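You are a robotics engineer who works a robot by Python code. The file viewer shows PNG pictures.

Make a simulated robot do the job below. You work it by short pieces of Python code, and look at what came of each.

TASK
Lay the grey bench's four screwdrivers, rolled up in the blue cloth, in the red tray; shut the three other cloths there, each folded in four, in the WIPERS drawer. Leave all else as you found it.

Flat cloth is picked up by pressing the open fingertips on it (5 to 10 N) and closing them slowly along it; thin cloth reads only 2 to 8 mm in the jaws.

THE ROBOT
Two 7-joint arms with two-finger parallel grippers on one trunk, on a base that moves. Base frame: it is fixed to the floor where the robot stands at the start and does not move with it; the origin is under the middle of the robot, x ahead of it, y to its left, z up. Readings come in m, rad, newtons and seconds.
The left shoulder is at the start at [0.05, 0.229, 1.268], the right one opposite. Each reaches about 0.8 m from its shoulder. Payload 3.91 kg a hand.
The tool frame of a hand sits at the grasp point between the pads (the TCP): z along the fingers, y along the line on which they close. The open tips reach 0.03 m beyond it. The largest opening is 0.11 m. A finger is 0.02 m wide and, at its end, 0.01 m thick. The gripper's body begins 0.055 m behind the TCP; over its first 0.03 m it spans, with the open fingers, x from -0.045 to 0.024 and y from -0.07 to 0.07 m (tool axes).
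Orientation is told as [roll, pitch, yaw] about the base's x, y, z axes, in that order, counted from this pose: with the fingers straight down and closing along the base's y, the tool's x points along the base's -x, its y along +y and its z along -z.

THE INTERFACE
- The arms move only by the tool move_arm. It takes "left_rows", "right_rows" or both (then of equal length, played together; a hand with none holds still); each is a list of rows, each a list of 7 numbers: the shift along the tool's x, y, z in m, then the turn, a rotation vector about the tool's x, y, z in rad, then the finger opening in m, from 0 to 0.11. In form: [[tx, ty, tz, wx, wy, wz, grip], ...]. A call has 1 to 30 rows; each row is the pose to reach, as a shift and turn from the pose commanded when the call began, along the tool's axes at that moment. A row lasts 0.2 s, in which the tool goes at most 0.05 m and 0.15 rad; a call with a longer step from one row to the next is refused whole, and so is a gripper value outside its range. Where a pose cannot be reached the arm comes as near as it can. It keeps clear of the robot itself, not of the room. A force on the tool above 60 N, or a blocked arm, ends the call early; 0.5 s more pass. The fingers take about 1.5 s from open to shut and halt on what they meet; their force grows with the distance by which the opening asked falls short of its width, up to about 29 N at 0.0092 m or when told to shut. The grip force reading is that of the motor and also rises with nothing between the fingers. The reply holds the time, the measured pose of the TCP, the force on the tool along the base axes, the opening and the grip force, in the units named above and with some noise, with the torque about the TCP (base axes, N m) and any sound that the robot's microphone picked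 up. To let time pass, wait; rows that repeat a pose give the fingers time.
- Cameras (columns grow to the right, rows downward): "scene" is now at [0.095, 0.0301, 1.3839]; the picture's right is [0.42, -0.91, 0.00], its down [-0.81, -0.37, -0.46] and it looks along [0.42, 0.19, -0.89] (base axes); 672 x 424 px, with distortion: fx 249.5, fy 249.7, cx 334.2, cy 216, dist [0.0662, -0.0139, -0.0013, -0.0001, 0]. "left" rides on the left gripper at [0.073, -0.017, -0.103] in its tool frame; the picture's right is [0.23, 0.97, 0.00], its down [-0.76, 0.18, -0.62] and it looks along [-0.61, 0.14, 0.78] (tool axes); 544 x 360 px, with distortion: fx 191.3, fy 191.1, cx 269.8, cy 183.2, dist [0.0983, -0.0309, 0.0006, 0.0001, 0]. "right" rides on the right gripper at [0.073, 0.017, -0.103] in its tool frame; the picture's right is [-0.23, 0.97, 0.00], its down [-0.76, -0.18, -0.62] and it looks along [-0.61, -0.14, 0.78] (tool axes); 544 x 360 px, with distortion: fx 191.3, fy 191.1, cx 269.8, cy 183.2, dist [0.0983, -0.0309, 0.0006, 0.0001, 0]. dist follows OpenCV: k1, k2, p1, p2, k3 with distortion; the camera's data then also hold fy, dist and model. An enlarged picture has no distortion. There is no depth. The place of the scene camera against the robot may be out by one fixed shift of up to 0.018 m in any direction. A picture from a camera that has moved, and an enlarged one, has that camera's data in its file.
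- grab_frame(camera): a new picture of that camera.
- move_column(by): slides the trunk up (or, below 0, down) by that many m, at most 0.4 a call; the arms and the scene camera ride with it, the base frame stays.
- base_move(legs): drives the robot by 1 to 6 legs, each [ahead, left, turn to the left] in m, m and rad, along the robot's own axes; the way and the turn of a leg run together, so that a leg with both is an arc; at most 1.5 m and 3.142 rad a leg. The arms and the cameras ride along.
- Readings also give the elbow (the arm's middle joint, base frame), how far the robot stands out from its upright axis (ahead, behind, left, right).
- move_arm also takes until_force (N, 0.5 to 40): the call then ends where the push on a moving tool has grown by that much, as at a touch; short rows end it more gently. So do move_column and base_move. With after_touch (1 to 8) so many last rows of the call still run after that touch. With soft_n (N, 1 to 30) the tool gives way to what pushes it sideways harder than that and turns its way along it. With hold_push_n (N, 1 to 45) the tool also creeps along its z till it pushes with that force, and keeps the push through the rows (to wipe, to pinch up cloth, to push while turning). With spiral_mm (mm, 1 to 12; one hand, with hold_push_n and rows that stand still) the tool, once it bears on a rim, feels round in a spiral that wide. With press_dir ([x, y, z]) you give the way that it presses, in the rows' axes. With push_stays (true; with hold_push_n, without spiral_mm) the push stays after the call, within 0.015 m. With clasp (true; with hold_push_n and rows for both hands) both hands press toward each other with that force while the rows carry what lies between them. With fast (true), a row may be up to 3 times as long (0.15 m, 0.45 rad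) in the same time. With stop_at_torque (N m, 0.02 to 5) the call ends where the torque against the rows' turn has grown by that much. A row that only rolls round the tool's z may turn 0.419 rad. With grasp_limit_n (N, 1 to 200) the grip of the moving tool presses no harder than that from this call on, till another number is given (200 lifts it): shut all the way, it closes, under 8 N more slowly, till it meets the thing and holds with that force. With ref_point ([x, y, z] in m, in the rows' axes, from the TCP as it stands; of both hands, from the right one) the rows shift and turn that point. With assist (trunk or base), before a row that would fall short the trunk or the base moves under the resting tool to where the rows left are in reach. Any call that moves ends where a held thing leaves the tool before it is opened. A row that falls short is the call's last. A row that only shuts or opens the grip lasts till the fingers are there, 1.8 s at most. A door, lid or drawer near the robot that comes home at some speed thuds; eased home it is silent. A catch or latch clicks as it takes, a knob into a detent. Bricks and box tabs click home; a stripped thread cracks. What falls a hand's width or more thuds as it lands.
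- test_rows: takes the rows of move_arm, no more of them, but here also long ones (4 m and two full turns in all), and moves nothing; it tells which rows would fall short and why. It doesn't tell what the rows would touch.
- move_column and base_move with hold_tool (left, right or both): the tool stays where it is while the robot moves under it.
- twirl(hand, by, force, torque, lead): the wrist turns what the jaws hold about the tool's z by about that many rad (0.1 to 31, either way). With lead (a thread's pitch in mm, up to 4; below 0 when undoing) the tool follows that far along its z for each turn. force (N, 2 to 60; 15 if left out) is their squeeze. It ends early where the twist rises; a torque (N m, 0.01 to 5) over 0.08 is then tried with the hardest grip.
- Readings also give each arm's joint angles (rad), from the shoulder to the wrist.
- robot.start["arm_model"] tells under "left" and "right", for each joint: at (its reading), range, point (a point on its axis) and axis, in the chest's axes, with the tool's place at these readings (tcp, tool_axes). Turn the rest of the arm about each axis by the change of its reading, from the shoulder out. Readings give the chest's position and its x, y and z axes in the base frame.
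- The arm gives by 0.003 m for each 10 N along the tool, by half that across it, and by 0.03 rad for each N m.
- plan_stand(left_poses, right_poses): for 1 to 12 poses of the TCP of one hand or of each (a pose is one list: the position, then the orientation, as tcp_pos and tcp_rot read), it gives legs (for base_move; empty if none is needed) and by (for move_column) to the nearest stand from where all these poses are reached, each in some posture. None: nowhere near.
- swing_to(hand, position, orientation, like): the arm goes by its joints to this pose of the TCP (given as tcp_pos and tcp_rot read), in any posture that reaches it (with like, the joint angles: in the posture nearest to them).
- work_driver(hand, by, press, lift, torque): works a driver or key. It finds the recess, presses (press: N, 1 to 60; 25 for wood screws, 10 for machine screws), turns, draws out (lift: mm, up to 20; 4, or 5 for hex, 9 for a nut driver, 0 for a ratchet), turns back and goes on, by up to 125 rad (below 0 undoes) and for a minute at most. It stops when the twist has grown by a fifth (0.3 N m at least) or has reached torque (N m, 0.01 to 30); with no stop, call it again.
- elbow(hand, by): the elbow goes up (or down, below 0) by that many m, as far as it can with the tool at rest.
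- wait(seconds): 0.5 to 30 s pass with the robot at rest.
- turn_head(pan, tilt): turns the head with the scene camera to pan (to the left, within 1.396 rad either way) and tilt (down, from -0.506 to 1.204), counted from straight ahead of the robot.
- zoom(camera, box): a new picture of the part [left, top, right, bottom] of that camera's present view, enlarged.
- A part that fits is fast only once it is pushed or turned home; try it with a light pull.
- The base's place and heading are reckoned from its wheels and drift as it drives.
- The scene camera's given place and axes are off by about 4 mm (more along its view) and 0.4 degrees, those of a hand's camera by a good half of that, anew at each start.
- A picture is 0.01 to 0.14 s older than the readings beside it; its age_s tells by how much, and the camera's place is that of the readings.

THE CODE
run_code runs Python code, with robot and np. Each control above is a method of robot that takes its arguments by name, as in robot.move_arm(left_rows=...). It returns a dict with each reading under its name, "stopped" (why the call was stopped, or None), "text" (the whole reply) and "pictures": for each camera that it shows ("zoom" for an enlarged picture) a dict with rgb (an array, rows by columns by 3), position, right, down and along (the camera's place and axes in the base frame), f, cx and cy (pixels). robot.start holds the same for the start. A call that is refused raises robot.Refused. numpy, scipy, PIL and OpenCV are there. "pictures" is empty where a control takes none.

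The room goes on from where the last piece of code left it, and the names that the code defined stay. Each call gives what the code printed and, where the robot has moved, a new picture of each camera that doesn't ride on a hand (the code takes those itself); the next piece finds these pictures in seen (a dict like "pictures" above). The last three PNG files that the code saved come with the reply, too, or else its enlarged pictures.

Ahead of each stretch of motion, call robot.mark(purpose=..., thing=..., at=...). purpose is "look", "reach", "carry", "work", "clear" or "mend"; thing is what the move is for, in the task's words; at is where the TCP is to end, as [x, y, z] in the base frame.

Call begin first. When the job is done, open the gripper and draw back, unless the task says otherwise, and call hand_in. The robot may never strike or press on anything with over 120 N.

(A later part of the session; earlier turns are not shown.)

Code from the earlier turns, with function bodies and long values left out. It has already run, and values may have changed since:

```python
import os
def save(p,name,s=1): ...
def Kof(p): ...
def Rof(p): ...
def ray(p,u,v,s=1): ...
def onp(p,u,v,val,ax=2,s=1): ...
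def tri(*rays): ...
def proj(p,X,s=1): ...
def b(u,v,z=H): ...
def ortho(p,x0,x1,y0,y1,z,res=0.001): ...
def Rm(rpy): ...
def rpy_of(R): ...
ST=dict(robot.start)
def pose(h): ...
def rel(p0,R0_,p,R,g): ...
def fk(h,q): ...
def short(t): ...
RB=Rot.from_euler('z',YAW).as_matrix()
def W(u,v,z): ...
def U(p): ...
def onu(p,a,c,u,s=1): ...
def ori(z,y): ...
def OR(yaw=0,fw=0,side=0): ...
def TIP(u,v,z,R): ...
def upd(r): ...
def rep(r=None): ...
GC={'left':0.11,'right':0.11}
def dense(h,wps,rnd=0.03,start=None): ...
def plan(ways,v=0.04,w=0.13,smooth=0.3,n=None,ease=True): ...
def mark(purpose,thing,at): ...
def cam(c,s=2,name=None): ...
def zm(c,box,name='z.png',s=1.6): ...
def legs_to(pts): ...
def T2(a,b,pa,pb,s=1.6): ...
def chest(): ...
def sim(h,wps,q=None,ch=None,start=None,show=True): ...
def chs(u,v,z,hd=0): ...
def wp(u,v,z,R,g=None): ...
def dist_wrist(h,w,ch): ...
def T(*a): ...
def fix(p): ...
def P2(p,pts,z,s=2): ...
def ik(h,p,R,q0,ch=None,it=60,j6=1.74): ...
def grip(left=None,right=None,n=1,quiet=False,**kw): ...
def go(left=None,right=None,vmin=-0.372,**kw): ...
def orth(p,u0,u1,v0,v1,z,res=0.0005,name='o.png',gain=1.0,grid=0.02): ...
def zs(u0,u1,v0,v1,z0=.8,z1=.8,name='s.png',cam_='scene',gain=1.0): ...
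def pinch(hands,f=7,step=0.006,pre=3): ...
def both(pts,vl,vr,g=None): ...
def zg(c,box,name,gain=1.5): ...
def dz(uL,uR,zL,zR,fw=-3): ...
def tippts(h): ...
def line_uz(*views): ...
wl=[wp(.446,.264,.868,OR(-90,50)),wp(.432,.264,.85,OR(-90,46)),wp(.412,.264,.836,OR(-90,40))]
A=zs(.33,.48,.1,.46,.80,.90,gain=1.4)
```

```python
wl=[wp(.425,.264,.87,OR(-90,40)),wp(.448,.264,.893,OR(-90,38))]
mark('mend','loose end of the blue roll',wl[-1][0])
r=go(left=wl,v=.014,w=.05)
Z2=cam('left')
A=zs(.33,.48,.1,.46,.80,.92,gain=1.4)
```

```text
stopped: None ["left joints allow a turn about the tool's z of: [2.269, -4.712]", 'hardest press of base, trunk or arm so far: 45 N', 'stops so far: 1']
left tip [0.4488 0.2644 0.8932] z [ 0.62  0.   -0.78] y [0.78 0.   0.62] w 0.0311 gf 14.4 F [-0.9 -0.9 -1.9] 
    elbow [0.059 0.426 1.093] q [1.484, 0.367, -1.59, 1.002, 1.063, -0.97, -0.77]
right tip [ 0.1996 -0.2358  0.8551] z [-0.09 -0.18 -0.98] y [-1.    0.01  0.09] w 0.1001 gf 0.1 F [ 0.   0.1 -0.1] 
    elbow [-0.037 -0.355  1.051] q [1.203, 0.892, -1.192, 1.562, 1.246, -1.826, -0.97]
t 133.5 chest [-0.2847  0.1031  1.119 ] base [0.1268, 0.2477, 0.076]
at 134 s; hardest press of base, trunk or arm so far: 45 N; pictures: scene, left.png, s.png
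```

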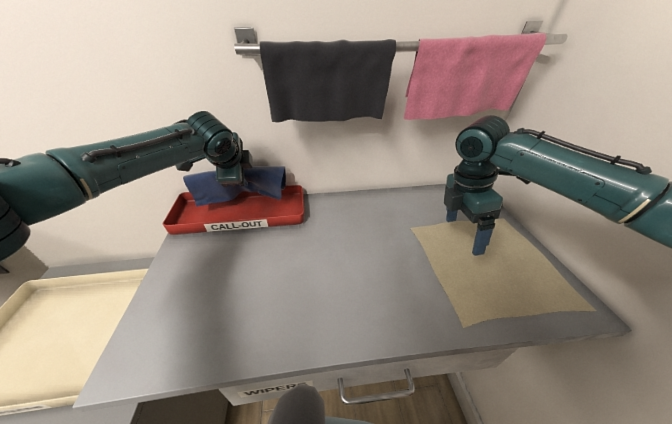

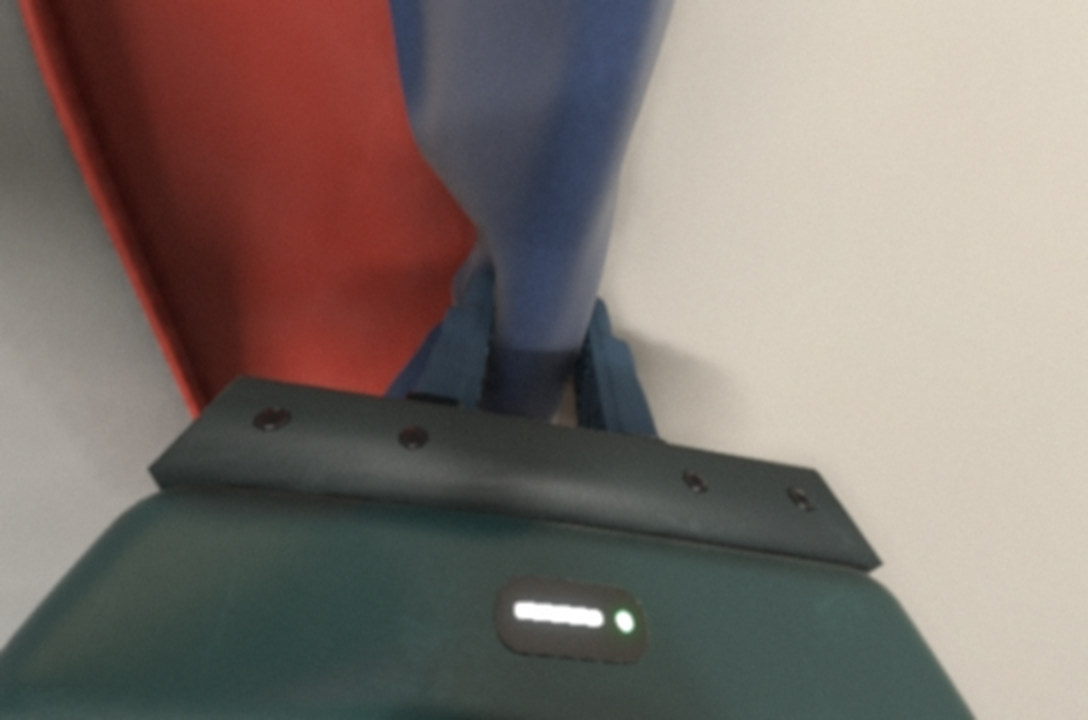

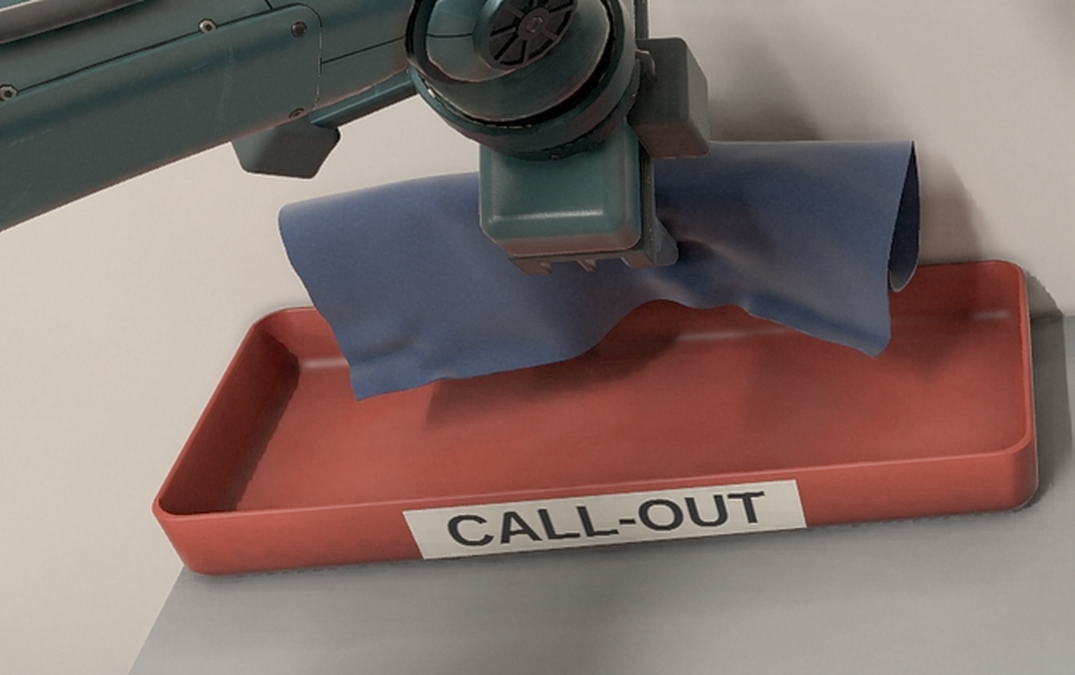

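```python
def curve_x(pa,ca,sa,pb,qb,sb):
    "3D point on ray qb that meets the polyline ca of picture pa"
    best=None;ca=np.array(ca,float)
    for i in range(len(ca)-1):
        for t in np.linspace(0,1,12):
            x,e=tri(ray(pa,*(ca[i]*(1-t)+ca[i+1]*t),sa),ray(pb,*qb,sb))
            if best is None or e[0]<best[1]:best=(U(x),e[0])
    return best
ca=[(357,400),(430,382),(500,370),(575,356),(620,322),(660,300)]
for q in[(392,5),(402,70),(414,128),(445,180)]: print(curve_x(A,ca,1.6,Z2,q,2))
for u in(.40,.42): print(onu(A,357,400,u,1.6),onu(A,875,357,u,1.6))
```

```text
(array([0.4192, 0.3362, 0.8307]), 0.0005)
(array([0.4214, 0.3219, 0.8314]), 0.0)
(array([0.4252, 0.3064, 0.8323]), 0.0001)
(array([0.4356, 0.2913, 0.8379]), 0.0002)
[0.4    0.3906 0.8346] [0.4    0.1785 0.8377]
[0.42   0.4013 0.8194] [0.42   0.1816 0.8226]
at 134 s; hardest press of base, trunk or arm so far: 45 N; pictures: none, as the robot has not moved
```

```python
wl=[wp(.449,.264,.869,OR(-90,38)),wp(.427,.264,.858,OR(-90,39)),wp(.408,.264,.842,OR(-90,38)),wp(.399,.264,.829,OR(-90,36))]
mark('carry','rolled blue cloth into the red tray',wl[-1][0])
r=go(left=wl,v=.008,w=.05,smooth=.2)
Z2=cam('left')
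A=zs(.33,.48,.1,.46,.80,.90,gain=1.5)
```

```text
stopped: None ["left joints allow a turn about the tool's z of: [2.618, -4.712]", 'hardest press of base, trunk or arm so far: 45 N', 'stops so far: 1']
left tip [0.3982 0.2631 0.8295] z [ 0.59  0.   -0.81] y [0.81 0.   0.59] w 0.031 gf 14.0 F [-0.8 -0.7 -1.4] 
    elbow [0.046 0.455 1.07 ] q [1.401, 0.468, -1.658, 1.232, 0.951, -0.96, -0.572]
right tip [ 0.1996 -0.2358  0.8552] z [-0.09 -0.18 -0.98] y [-1.    0.01  0.09] w 0.1001 gf 0.0 F [-0.1  0.1 -0.1] 
    elbow [-0.037 -0.355  1.051] q [1.201, 0.892, -1.194, 1.562, 1.244, -1.824, -0.97]
t 137.0 chest [-0.2847  0.1032  1.1199] base [0.1268, 0.2477, 0.076]
at 137 s; hardest press of base, trunk or arm so far: 45 N; pictures: scene, left.png, s.png
```

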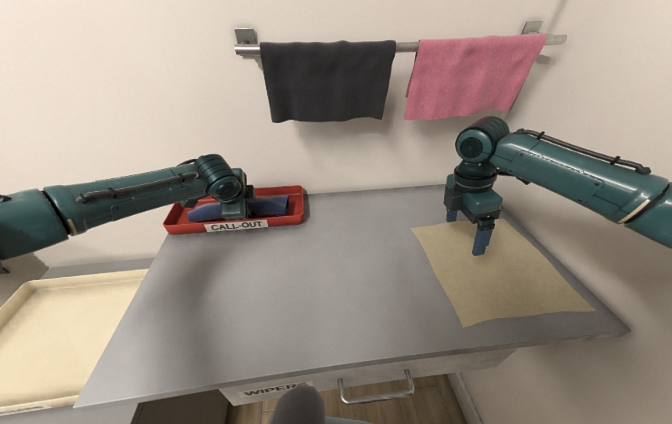

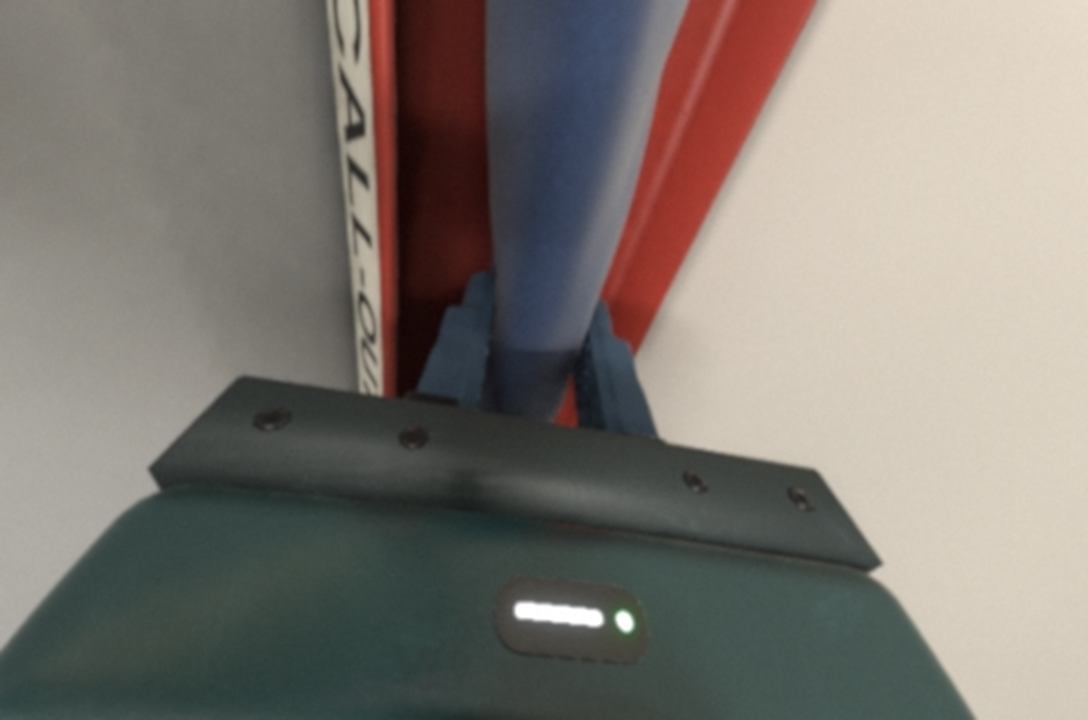

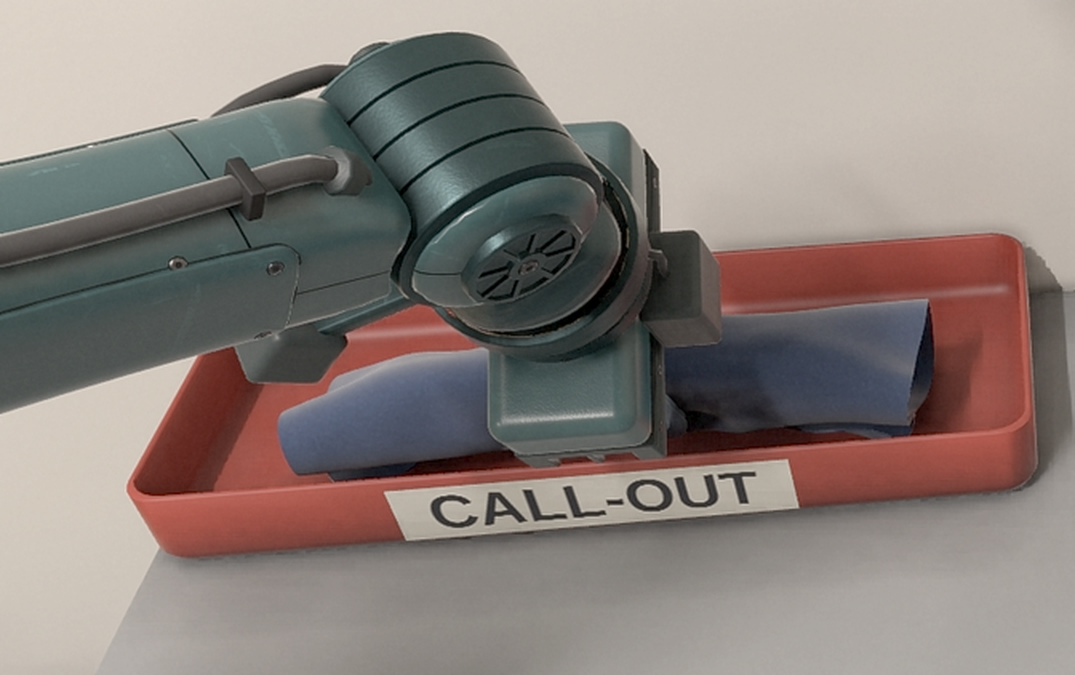

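```python
r=go(left=[wp(.398,.264,.82,OR(-90,35))],v=.004,until_force=2.5)
p,R=pose('left');tip=U(p+.03*R[:,2]);y=RB.T@R[:,1];w0=ST['left_grip_width']
near=tip-y*w0/2;print('near pad',near)
def nearwp(pt,fw,g):
    R=OR(-90,fw);t=np.array(pt)+(RB.T@R[:,1])*g/2;return wp(*t,R,g)
GC['left']=w0
wl=[nearwp(near+[0,0,.001],33,.045),nearwp(near+[0,0,.001],28,.075)]
mark('clear','rolled blue cloth',wl[-1][0])
r=go(left=wl,v=.004,w=.03)
Z2=cam('left')
A=zs(.33,.48,.1,.46,.80,.90,gain=1.5)
```

```text
stopped: None ["left joints allow a turn about the tool's z of: [2.618, -4.712]", 'hardest press of base, trunk or arm so far: 45 N', 'stops so far: 1']
left tip [0.398  0.2638 0.821 ] z [ 0.57 -0.   -0.82] y [ 0.82 -0.    0.57] w 0.031 gf 13.6 F [-0.3 -1.7  0.4] 
    elbow [0.046 0.452 1.066] q [1.389, 0.459, -1.656, 1.203, 0.977, -0.951, -0.606]
right tip [ 0.1995 -0.2359  0.8552] z [-0.09 -0.18 -0.98] y [-1.    0.01  0.09] w 0.1001 gf 0.0 F [ 0.   0.2 -0.1] 
    elbow [-0.037 -0.355  1.051] q [1.201, 0.892, -1.194, 1.562, 1.244, -1.824, -0.97]
t 142.1 chest [-0.285  0.103  1.12 ] base [0.1268, 0.2477, 0.076]
near pad [0.3853 0.2638 0.8121]
stopped: None ["left joints allow a turn about the tool's z of: [2.094, -4.014]", 'hardest press of base, trunk or arm so far: 45 N', 'stops so far: 1']
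left tip [0.4182 0.2644 0.8294] z [ 0.47 -0.   -0.88] y [ 0.88 -0.    0.47] w 0.0752 gf 0.1 F [-0.6 -1.2 -0.4] 
    elbow [0.06  0.417 1.072] q [1.41, 0.339, -1.599, 0.937, 1.18, -1.025, -0.855]
right tip [ 0.1996 -0.2359  0.8551] z [-0.09 -0.18 -0.98] y [-1.    0.01  0.09] w 0.1001 gf 0.0 F [-0.1  0.1 -0.2] 
    elbow [-0.037 -0.355  1.051] q [1.201, 0.892, -1.194, 1.562, 1.244, -1.824, -0.97]
t 144.0 chest [-0.2849  0.103   1.1199] base [0.1268, 0.2477, 0.076]
at 144 s; hardest press of base, trunk or arm so far: 45 N; pictures: scene, left.png, s.png
```

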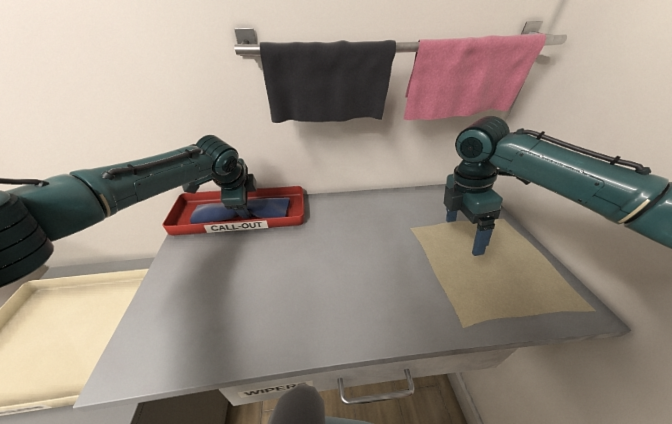

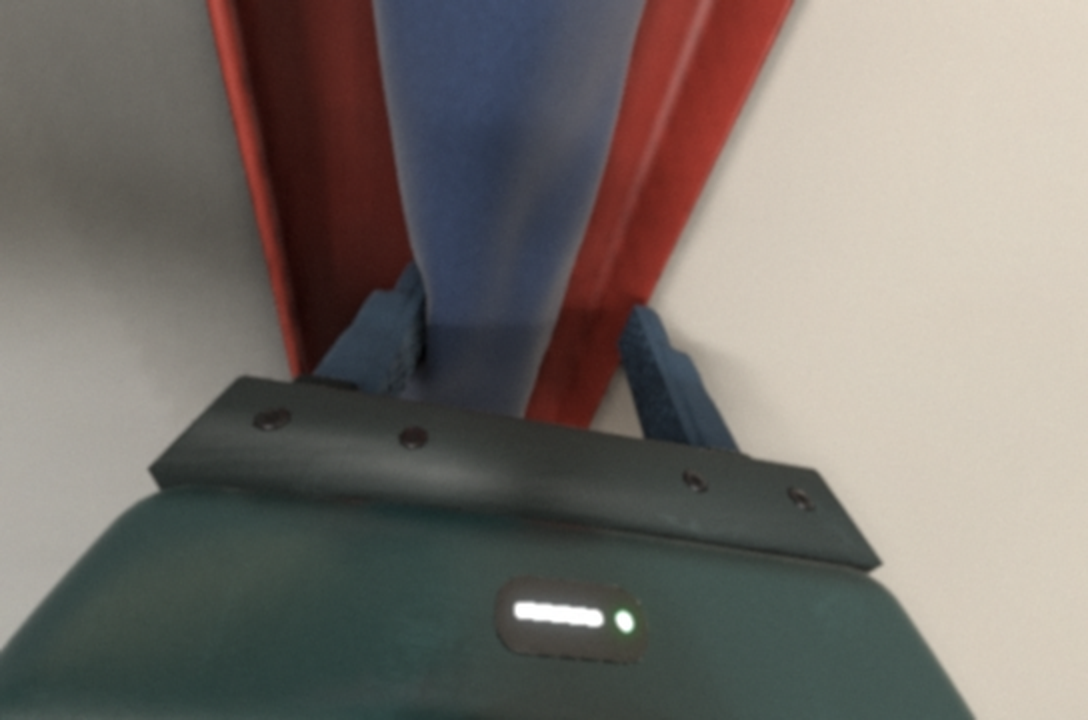

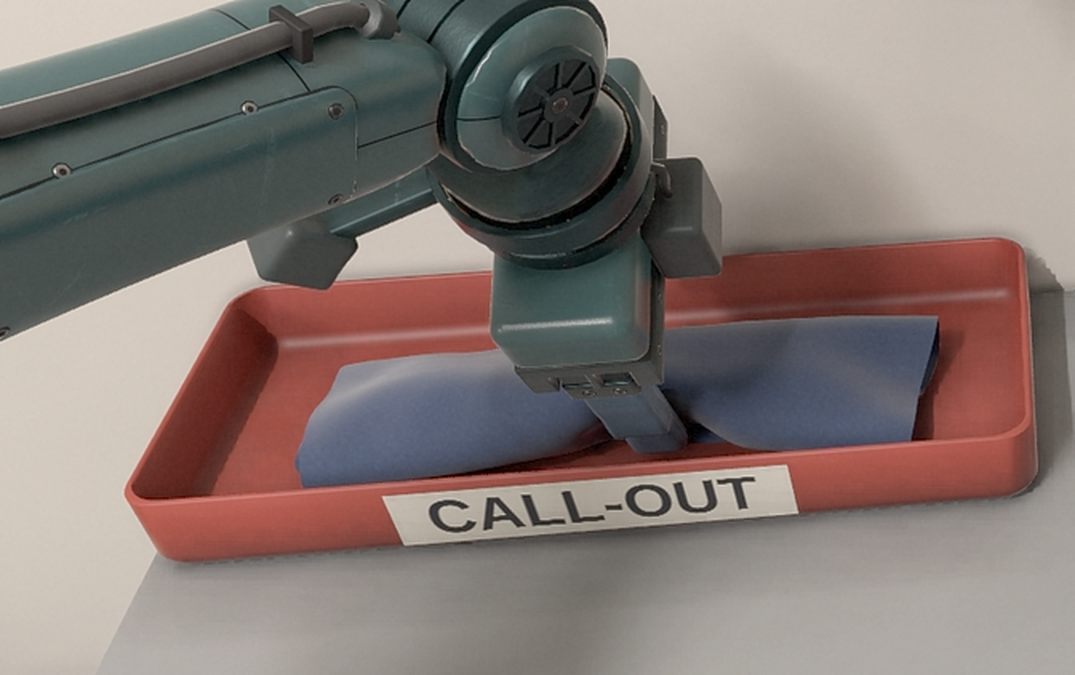

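```python
wl=[nearwp([.373,.264,.813],20,.085),nearwp([.366,.264,.85],20,.085),wp(.33,.40,.895,OR(-90,14),.06)]
mark('clear','rolled blue cloth',wl[-1][0])
r=go(left=wl,v=[.005,.012,.035],w=.05,smooth=.2)
Z2=cam('left')
A=zs(.33,.48,.1,.46,.80,.85,gain=1.5)
Z3=zs(.34,.45,.13,.2,.80,.85,gain=1.8,name='e.png')
```

```text
stopped: None ["left joints allow a turn about the tool's z of: [1.92, -4.014]", 'hardest press of base, trunk or arm so far: 45 N', 'stops so far: 1']
left tip [0.3301 0.4002 0.8957] z [ 0.24  0.   -0.97] y [0.97 0.   0.24] w 0.0601 gf 0.1 F [-0.3 -1.  -0.1] 
    elbow [0.005 0.528 1.113] q [1.553, 0.747, -1.566, 1.257, 1.44, -1.349, -1.049]
right tip [ 0.1996 -0.236   0.8552] z [-0.09 -0.18 -0.98] y [-1.    0.01  0.09] w 0.1001 gf 0.0 F [0.1 0.2 0. ] 
    elbow [-0.037 -0.355  1.049] q [1.208, 0.892, -1.19, 1.564, 1.248, -1.831, -0.97]
t 147.0 chest [-0.285   0.1029  1.1165] base [0.1268, 0.2477, 0.076]
at 147 s; hardest press of base, trunk or arm so far: 45 N; pictures: scene, left.png, s.png, e.png
```

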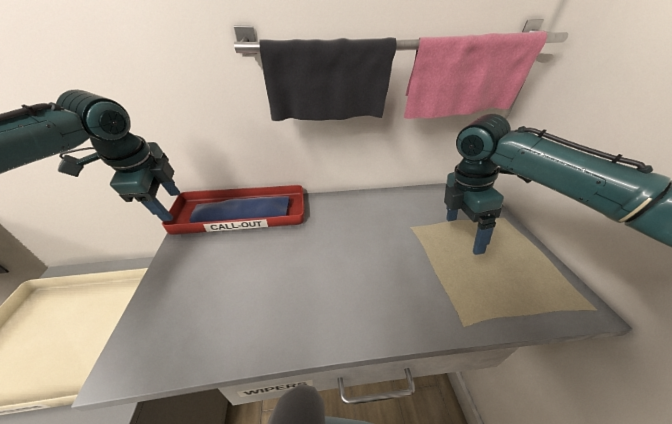

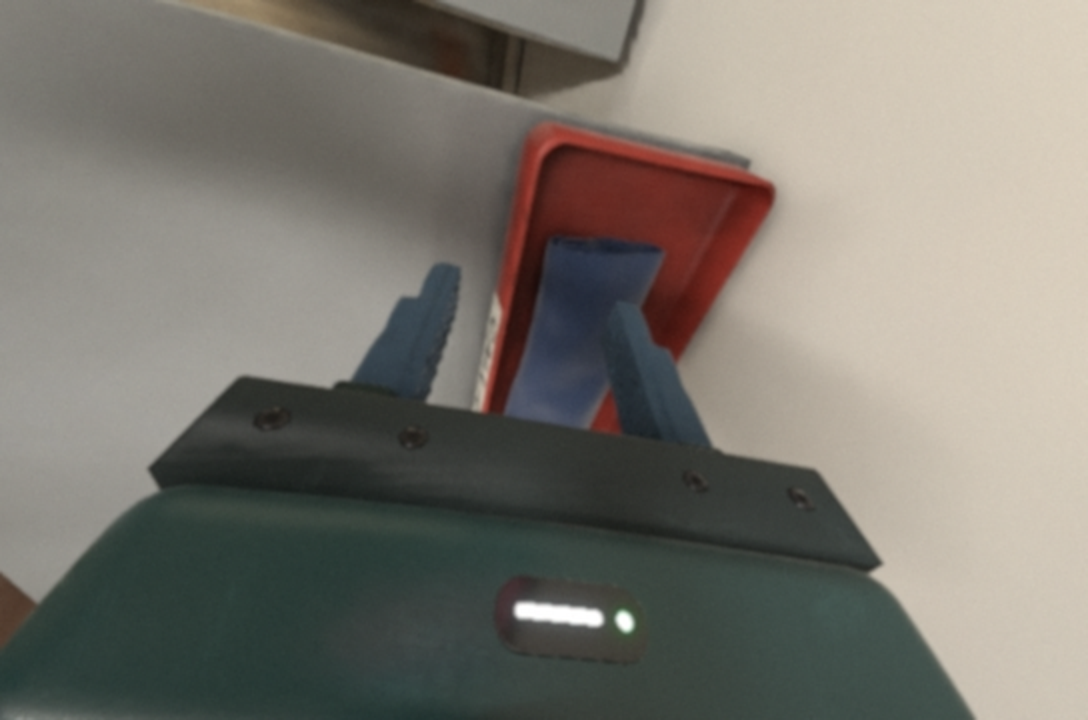

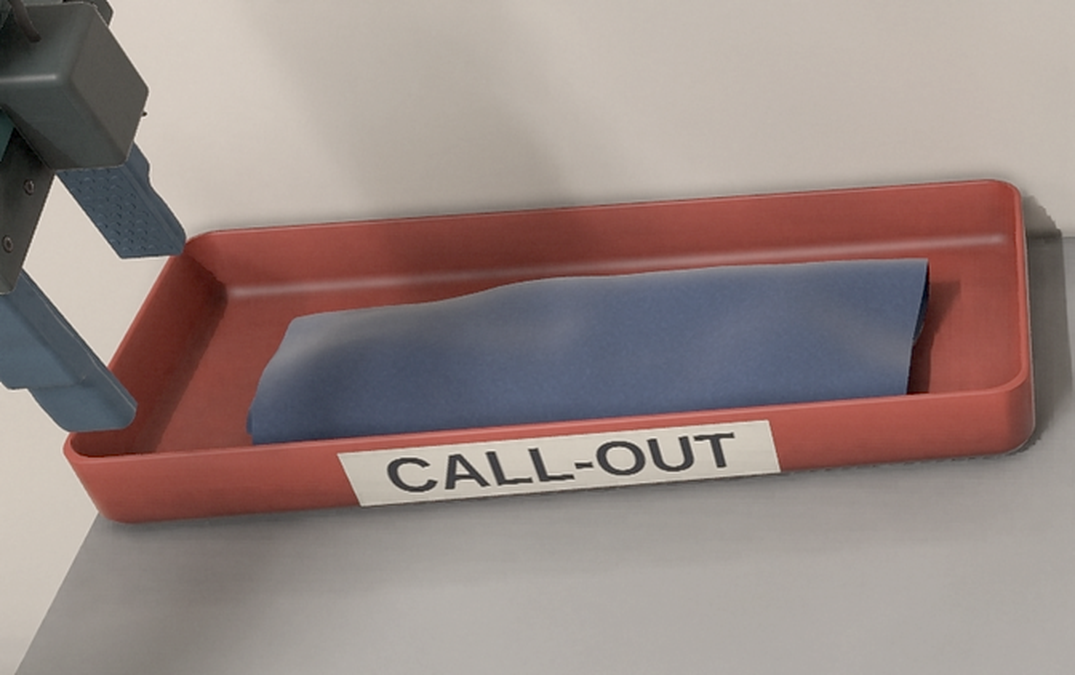

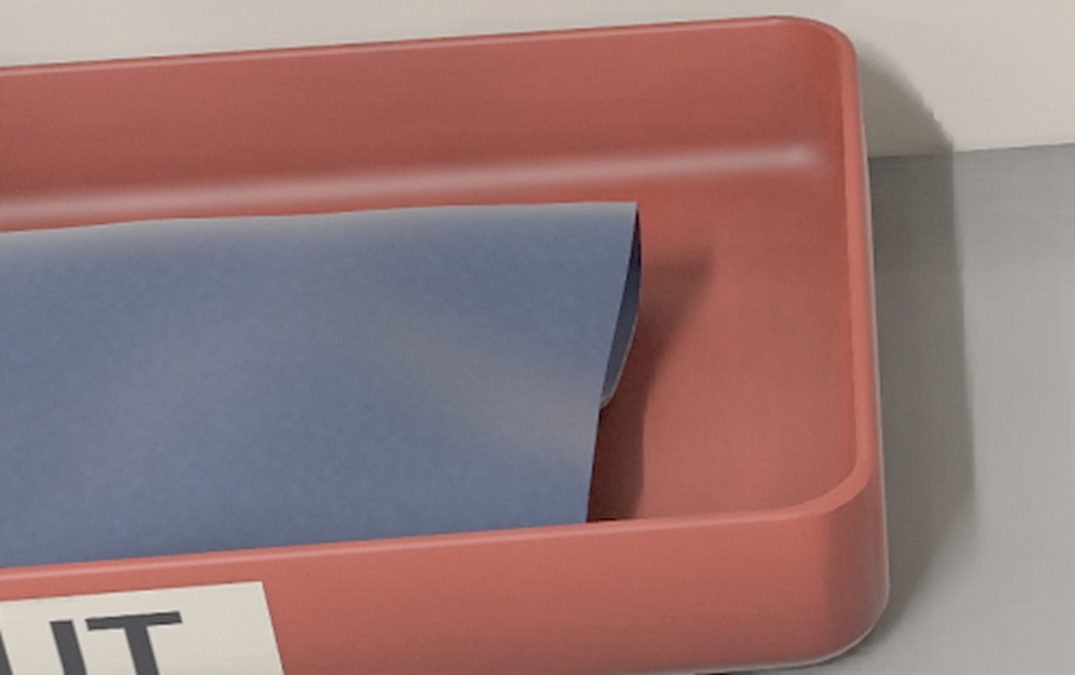

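```python
Z2=zg('left',[262,100,345,155],'a.png',2.0)
Y=zs(0,.32,-.44,-.13,name='b.png');_=orth(Y,-.02,.34,-.46,-.12,.801)
print(P2(Z2 if 0 else cam('left',name='t.png'),[(552,240),(662,250)],.815));os.remove('t.png')
```

```text
[[0.3584 0.3968 0.815 ]
 [0.4311 0.3996 0.815 ]]
at 147 s; hardest press of base, trunk or arm so far: 45 N; pictures: a.png, b.png, o.png
```

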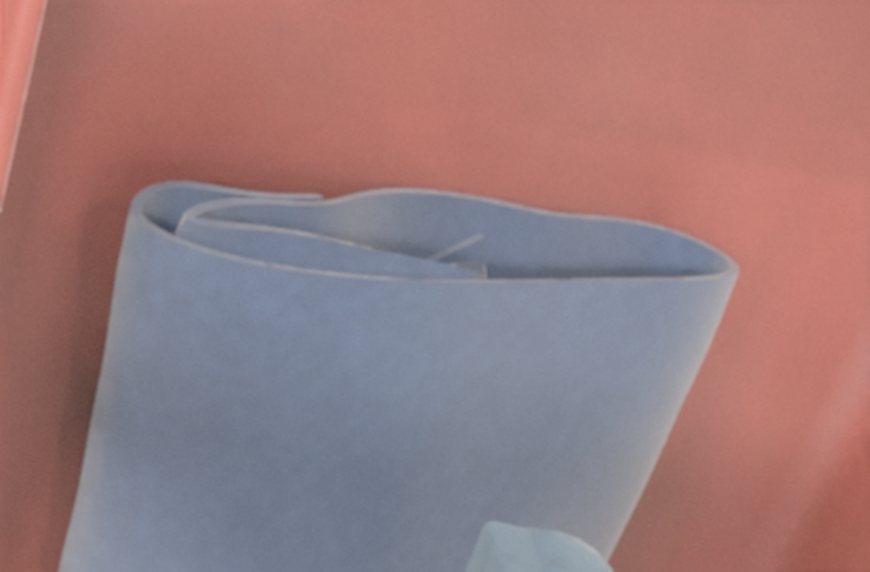

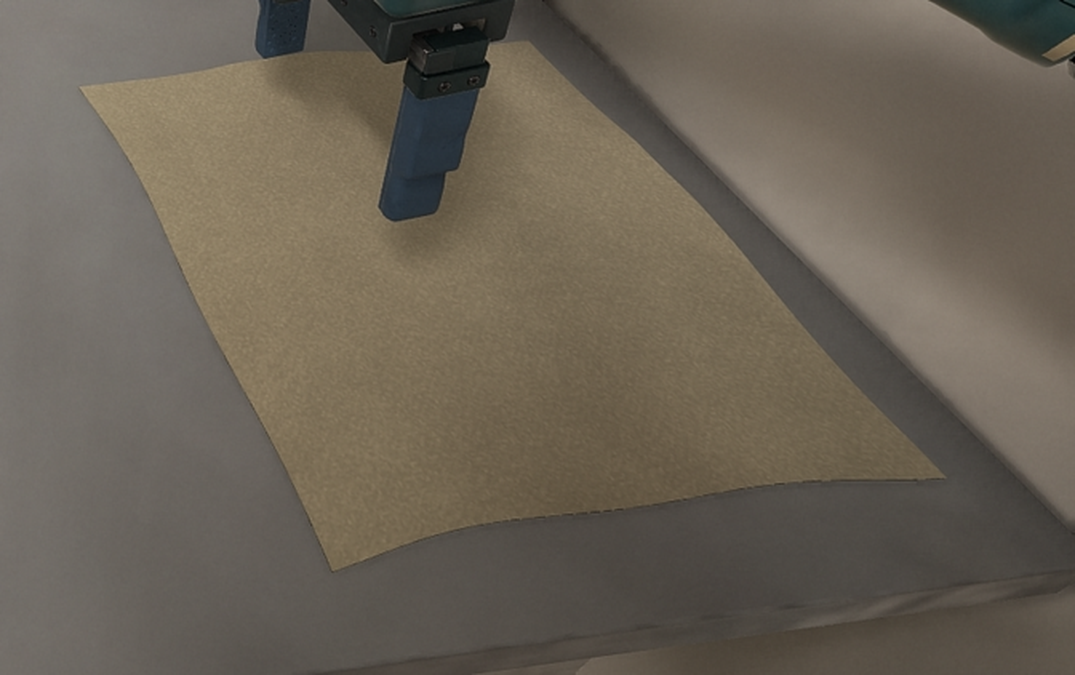

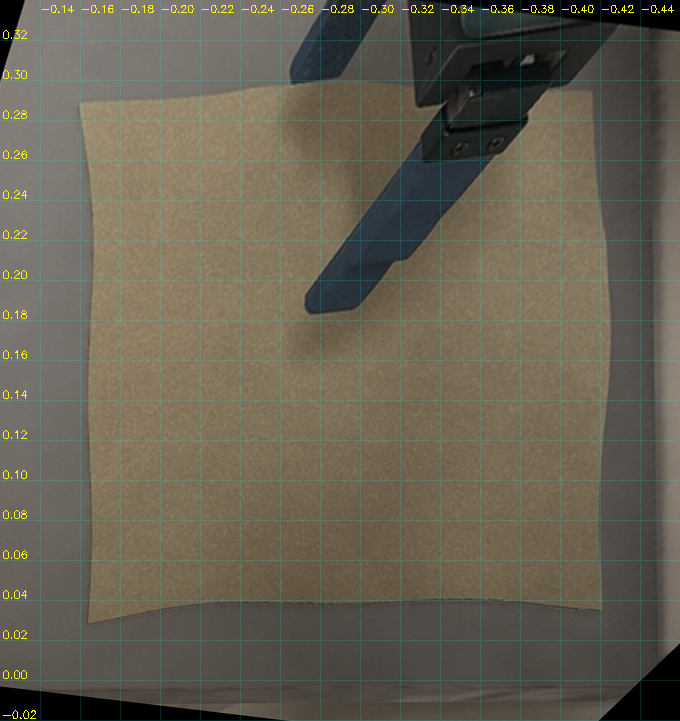

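```python
Rd=OR(90,0,-14)
wr=[wp(.168,-.198,.83,Rd,.10),wp(.166,-.193,.8055,Rd,.10)]
sim('right',wr)
wl=[wp(.22,.33,.88,OR(-90,5),.045),wp(.18,.29,.865,OR(-90,0),.04)]
mark('reach','yellow cloth',wr[-1][0])
r=go(left=wl,right=wr,v=[.035,.015])
wr=[wp(.166,-.18,.8055,Rd),wp(.166,.095,.8055,Rd)]
mark('carry','yellow cloth to the middle of the bench',wr[-1][0])
rows=plan({'right':wr},v=[.006,.022],smooth=.3)
rows['right_rows']=[[0,0,0,0,0,0,.1]]+rows['right_rows']
print(len(rows['right_rows']),sim('right',wr,show=False)[1],robot.test_rows(**rows)['text'])
r=upd(robot.move_arm(**rows,hold_push_n=4));rep(r)
Y=zs(0,.32,-.18,.17,name='b.png');_=orth(Y,-.02,.34,-.2,.2,.801)
```

```text
right err 0.0002 (max 0.0002) elbow [-0.04  -0.362  1.062] minv -0.362 q [ 1.28  0.93 -1.43  1.8   1.22 -1.71 -0.71]
right err 0.0000 (max 0.0000) elbow [-0.038 -0.358  1.052] minv -0.362 q [ 1.24  0.91 -1.45  1.79  1.19 -1.67 -0.69]
stopped: None ["left joints allow a turn about the tool's z of: [2.443, -3.491]", "right joints allow a turn about the tool's z of: [3.84, -2.269]", 'hardest press of base, trunk or arm so far: 45 N', 'stops so far: 1']
left tip [0.1798 0.2896 0.8645] z [-0. -0. -1.] y [ 1.  0. -0.] w 0.0401 gf 0.0 F [-0.5 -0.9  0.2] 
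    elbow [0.002 0.531 1.101] q [1.497, 0.759, -1.583, 1.759, 1.513, -1.518, -0.567]
right tip [ 0.1657 -0.1926  0.8048] z [-0.   -0.24 -0.97] y [-1.  0.  0.] w 0.1001 gf 0.0 F [ 0.   0.2 -0.3] 
    elbow [-0.045 -0.354  1.026] q [1.084, 0.885, -1.253, 1.785, 1.101, -1.754, -0.731]
t 149.3 chest [-0.2848  0.103   1.119 ] base [0.1268, 0.2477, 0.076]
18 -0.3535156873017044 every row is in reach
stopped: None ["right joints allow a turn about the tool's z of: [3.316, -2.618]", 'hardest press of base, trunk or arm so far: 45 N', 'stops so far: 1']
left tip [0.1794 0.2897 0.865 ] z [-0. -0. -1.] y [ 1.  0. -0.] w 0.0401 gf 0.1 F [-0.4 -0.8  0.1] 
    elbow [0.003 0.531 1.102] q [1.497, 0.759, -1.583, 1.759, 1.513, -1.518, -0.567]
right tip [0.1648 0.0921 0.8018] z [-0.   -0.24 -0.97] y [-1. -0.  0.] w 0.1001 gf 0.0 F [ 0.1 -3.4 14.6] 
    elbow [ 0.048 -0.13   0.991] q [1.131, 0.079, -1.323, 1.386, 1.014, -1.911, -0.367]
t 153.3 chest [-0.2858  0.1032  1.119 ] base [0.1268, 0.2477, 0.076]
at 153 s; hardest press of base, trunk or arm so far: 45 N; pictures: scene, b.png, o.png
```

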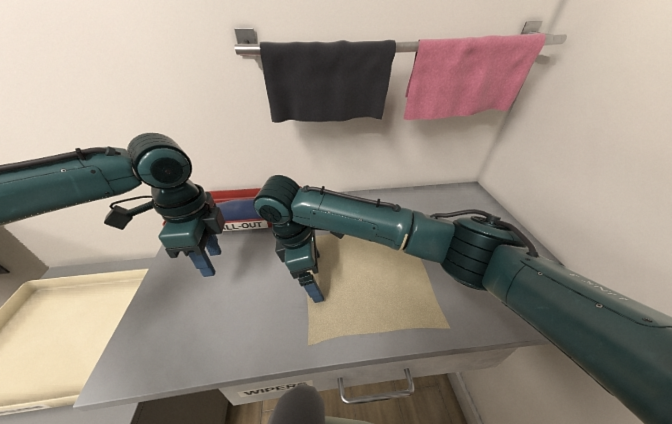

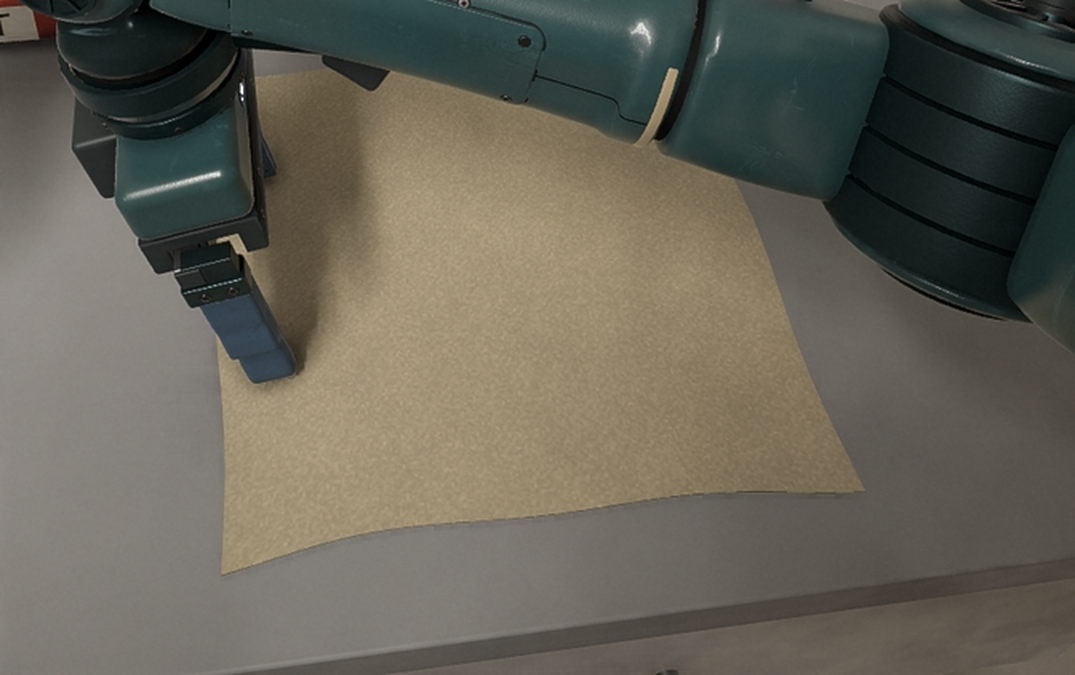

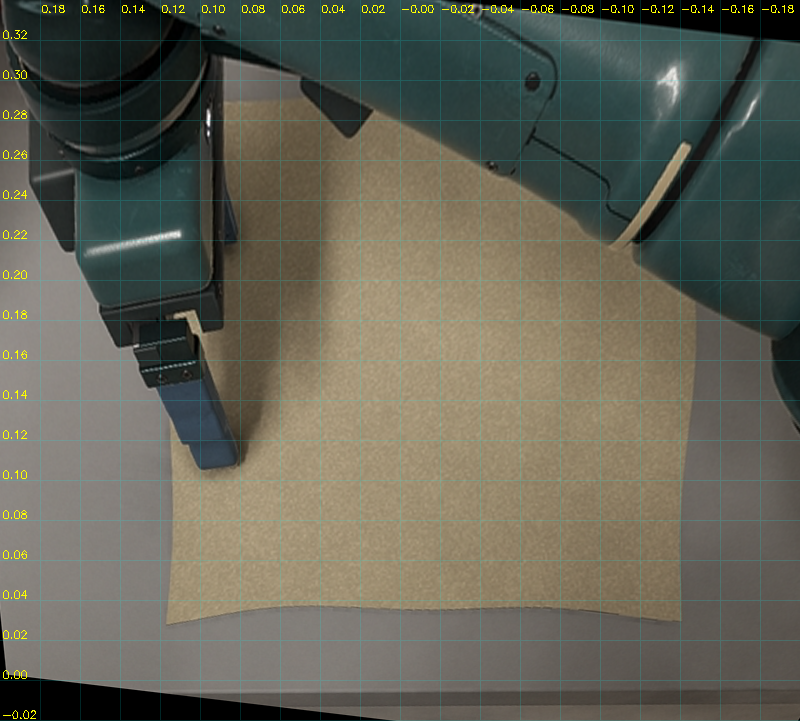

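```python
wr=[wp(.165,.085,.825,OR(90,0,-12),.09),wp(.161,-.119,.83,OR(90),.04)]
wl=[wp(.178,.28,.862,OR(-90),.04),wp(.161,.092,.83,OR(-90),.04)]
mark('reach','middle line of the yellow cloth',TIP(.161,-.119,.802,OR(90)))
r=go(left=wl,right=wr,v=[.015,.04])
L2=cam('left');R2=cam('right')
Y=zs(0,.32,-.18,.17,name=None);_=orth(Y,-.02,.34,-.2,.2,.801)
```

```text
stopped: None ["left joints allow a turn about the tool's z of: [2.618, -3.491]", "right joints allow a turn about the tool's z of: [3.84, -2.269]", 'hardest press of base, trunk or arm so far: 45 N', 'stops so far: 1']
left tip [0.1608 0.0918 0.8296] z [ 0.  0. -1.] y [1. 0. 0.] w 0.0401 gf 0.1 F [-0.1 -1.1 -0.1] 
    elbow [0.07  0.377 1.077] q [1.436, 0.206, -1.621, 1.525, 1.44, -1.487, -0.244]
right tip [ 0.1606 -0.1189  0.8231] z [ 0.  0. -1.] y [-1. -0. -0.] w 0.0398 gf 0.2 F [-0.2  0.  -0.2] 
    elbow [-0.035 -0.348  1.034] q [1.134, 0.86, -1.257, 1.84, 1.292, -1.614, -0.641]
t 155.5 chest [-0.285   0.1031  1.1196] base [0.1268, 0.2477, 0.076]
at 156 s; hardest press of base, trunk or arm so far: 45 N; pictures: scene, left.png, right.png, o.png
```

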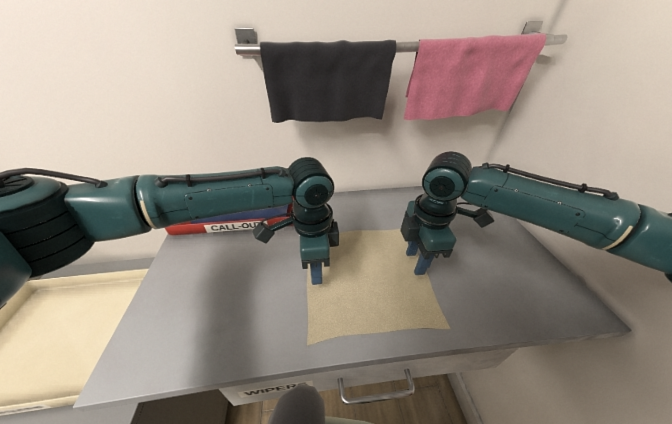

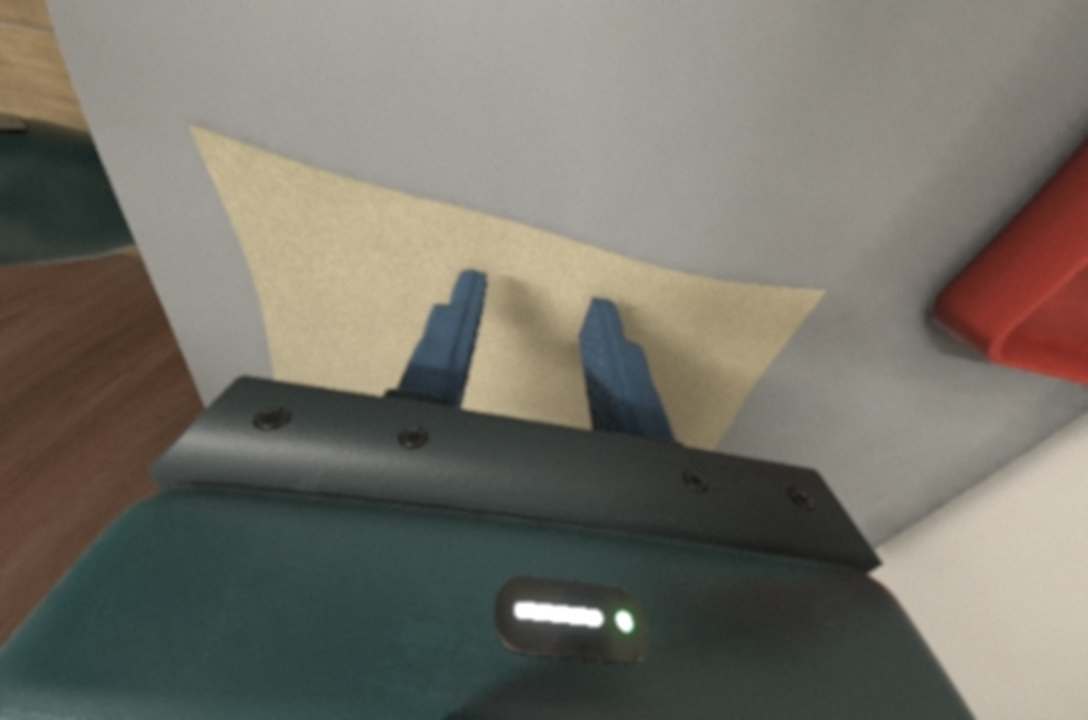

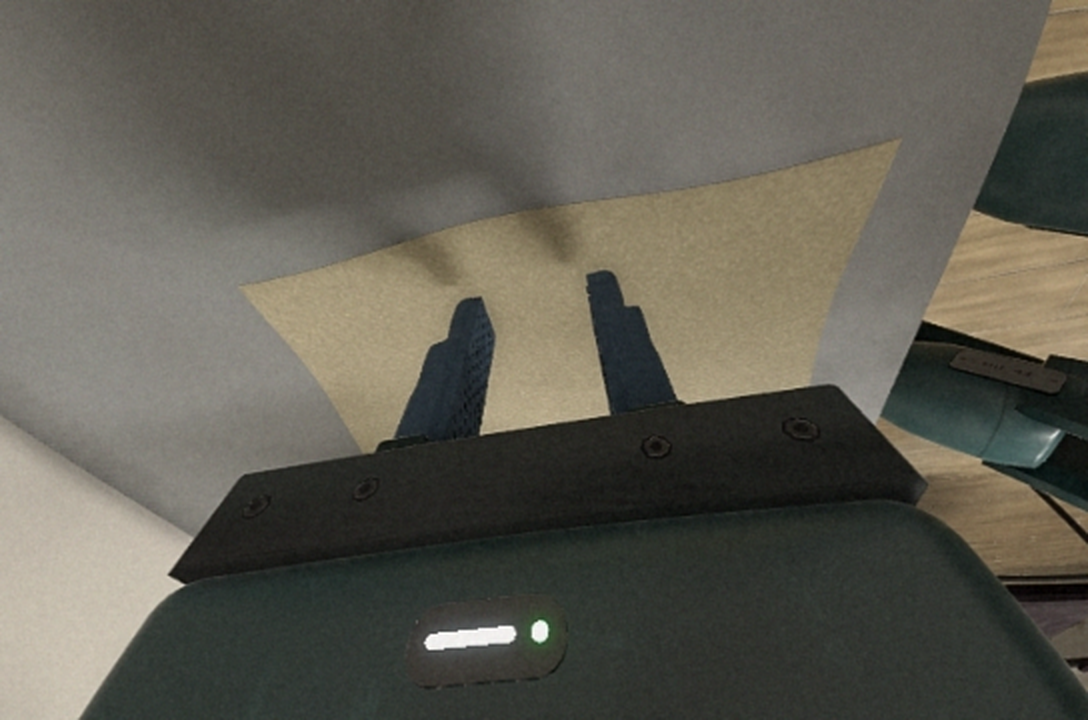

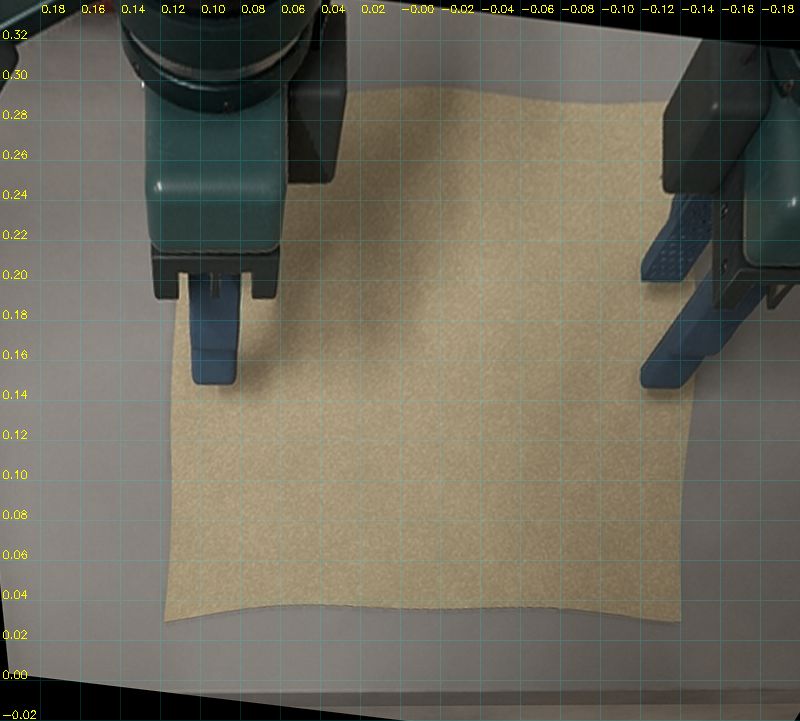

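```python
cl=P2(L2,[(190,125),(826,291),(530,225)],.803);cr=P2(R2,[(902,139),(241,286),(520,212)],.800);print(cl,cr)
ul=cl[:2,0].mean()+.002+.002;ur=cr[:2,0].mean()-.001+.001;print(ul,ur)
wl=[wp(ul,.089,.8055,OR(-90),.04)];wr=[wp(ur,-.119,.8025,OR(90),.04)]
r=go(left=wl,right=wr,v=.012,quiet=True)
mark('work','pinch the yellow cloth along its middle',wr[-1][0])
r=pinch(['left','right'],f=7,step=.008,pre=2)
Z1=zg('right',[205,85,335,205],'a.png',1.5);Z2=zg('left',[205,85,335,205],'b.png',1.2)
```

```text
[[0.0336 0.1169 0.803 ]
 [0.2866 0.1123 0.803 ]
 [0.1519 0.1128 0.803 ]] [[ 0.0322 -0.1385  0.8   ]
 [ 0.2887 -0.1422  0.8   ]
 [ 0.1631 -0.1471  0.8   ]]
0.16410000931573793 0.1604493820249525
stopped: None ['left_mean force: [0.29, -0.6, 6.1]', 'right_mean force: [-0.47, 0.54, 5.85]', "left joints allow a turn about the tool's z of: [2.618, -3.316]", "right joints allow a turn about the tool's z of: [3.84, -2.269]", 'hardest press of base, trunk or arm so far: 45 N', 'stops so far: 1']
left tip [0.1643 0.0887 0.8031] z [ 0.  0. -1.] y [1. 0. 0.] w 0.0022 gf 20.2 F [ 0.7 -1.   7.4] 
    elbow [0.067 0.37  1.062] q [1.389, 0.185, -1.644, 1.477, 1.398, -1.449, -0.265]
right tip [ 0.1609 -0.1176  0.7993] z [ 0.01  0.   -1.  ] y [-1.    0.   -0.01] w 0.002 gf 28.9 F [-0.1  1.   7.9] 
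    elbow [-0.037 -0.346  1.024] q [1.093, 0.852, -1.276, 1.817, 1.25, -1.564, -0.651]
t 159.2 chest [-0.286   0.1034  1.1198] base [0.1268, 0.2477, 0.076]
at 159 s; hardest press of base, trunk or arm so far: 45 N; pictures: scene, a.png, b.png
```

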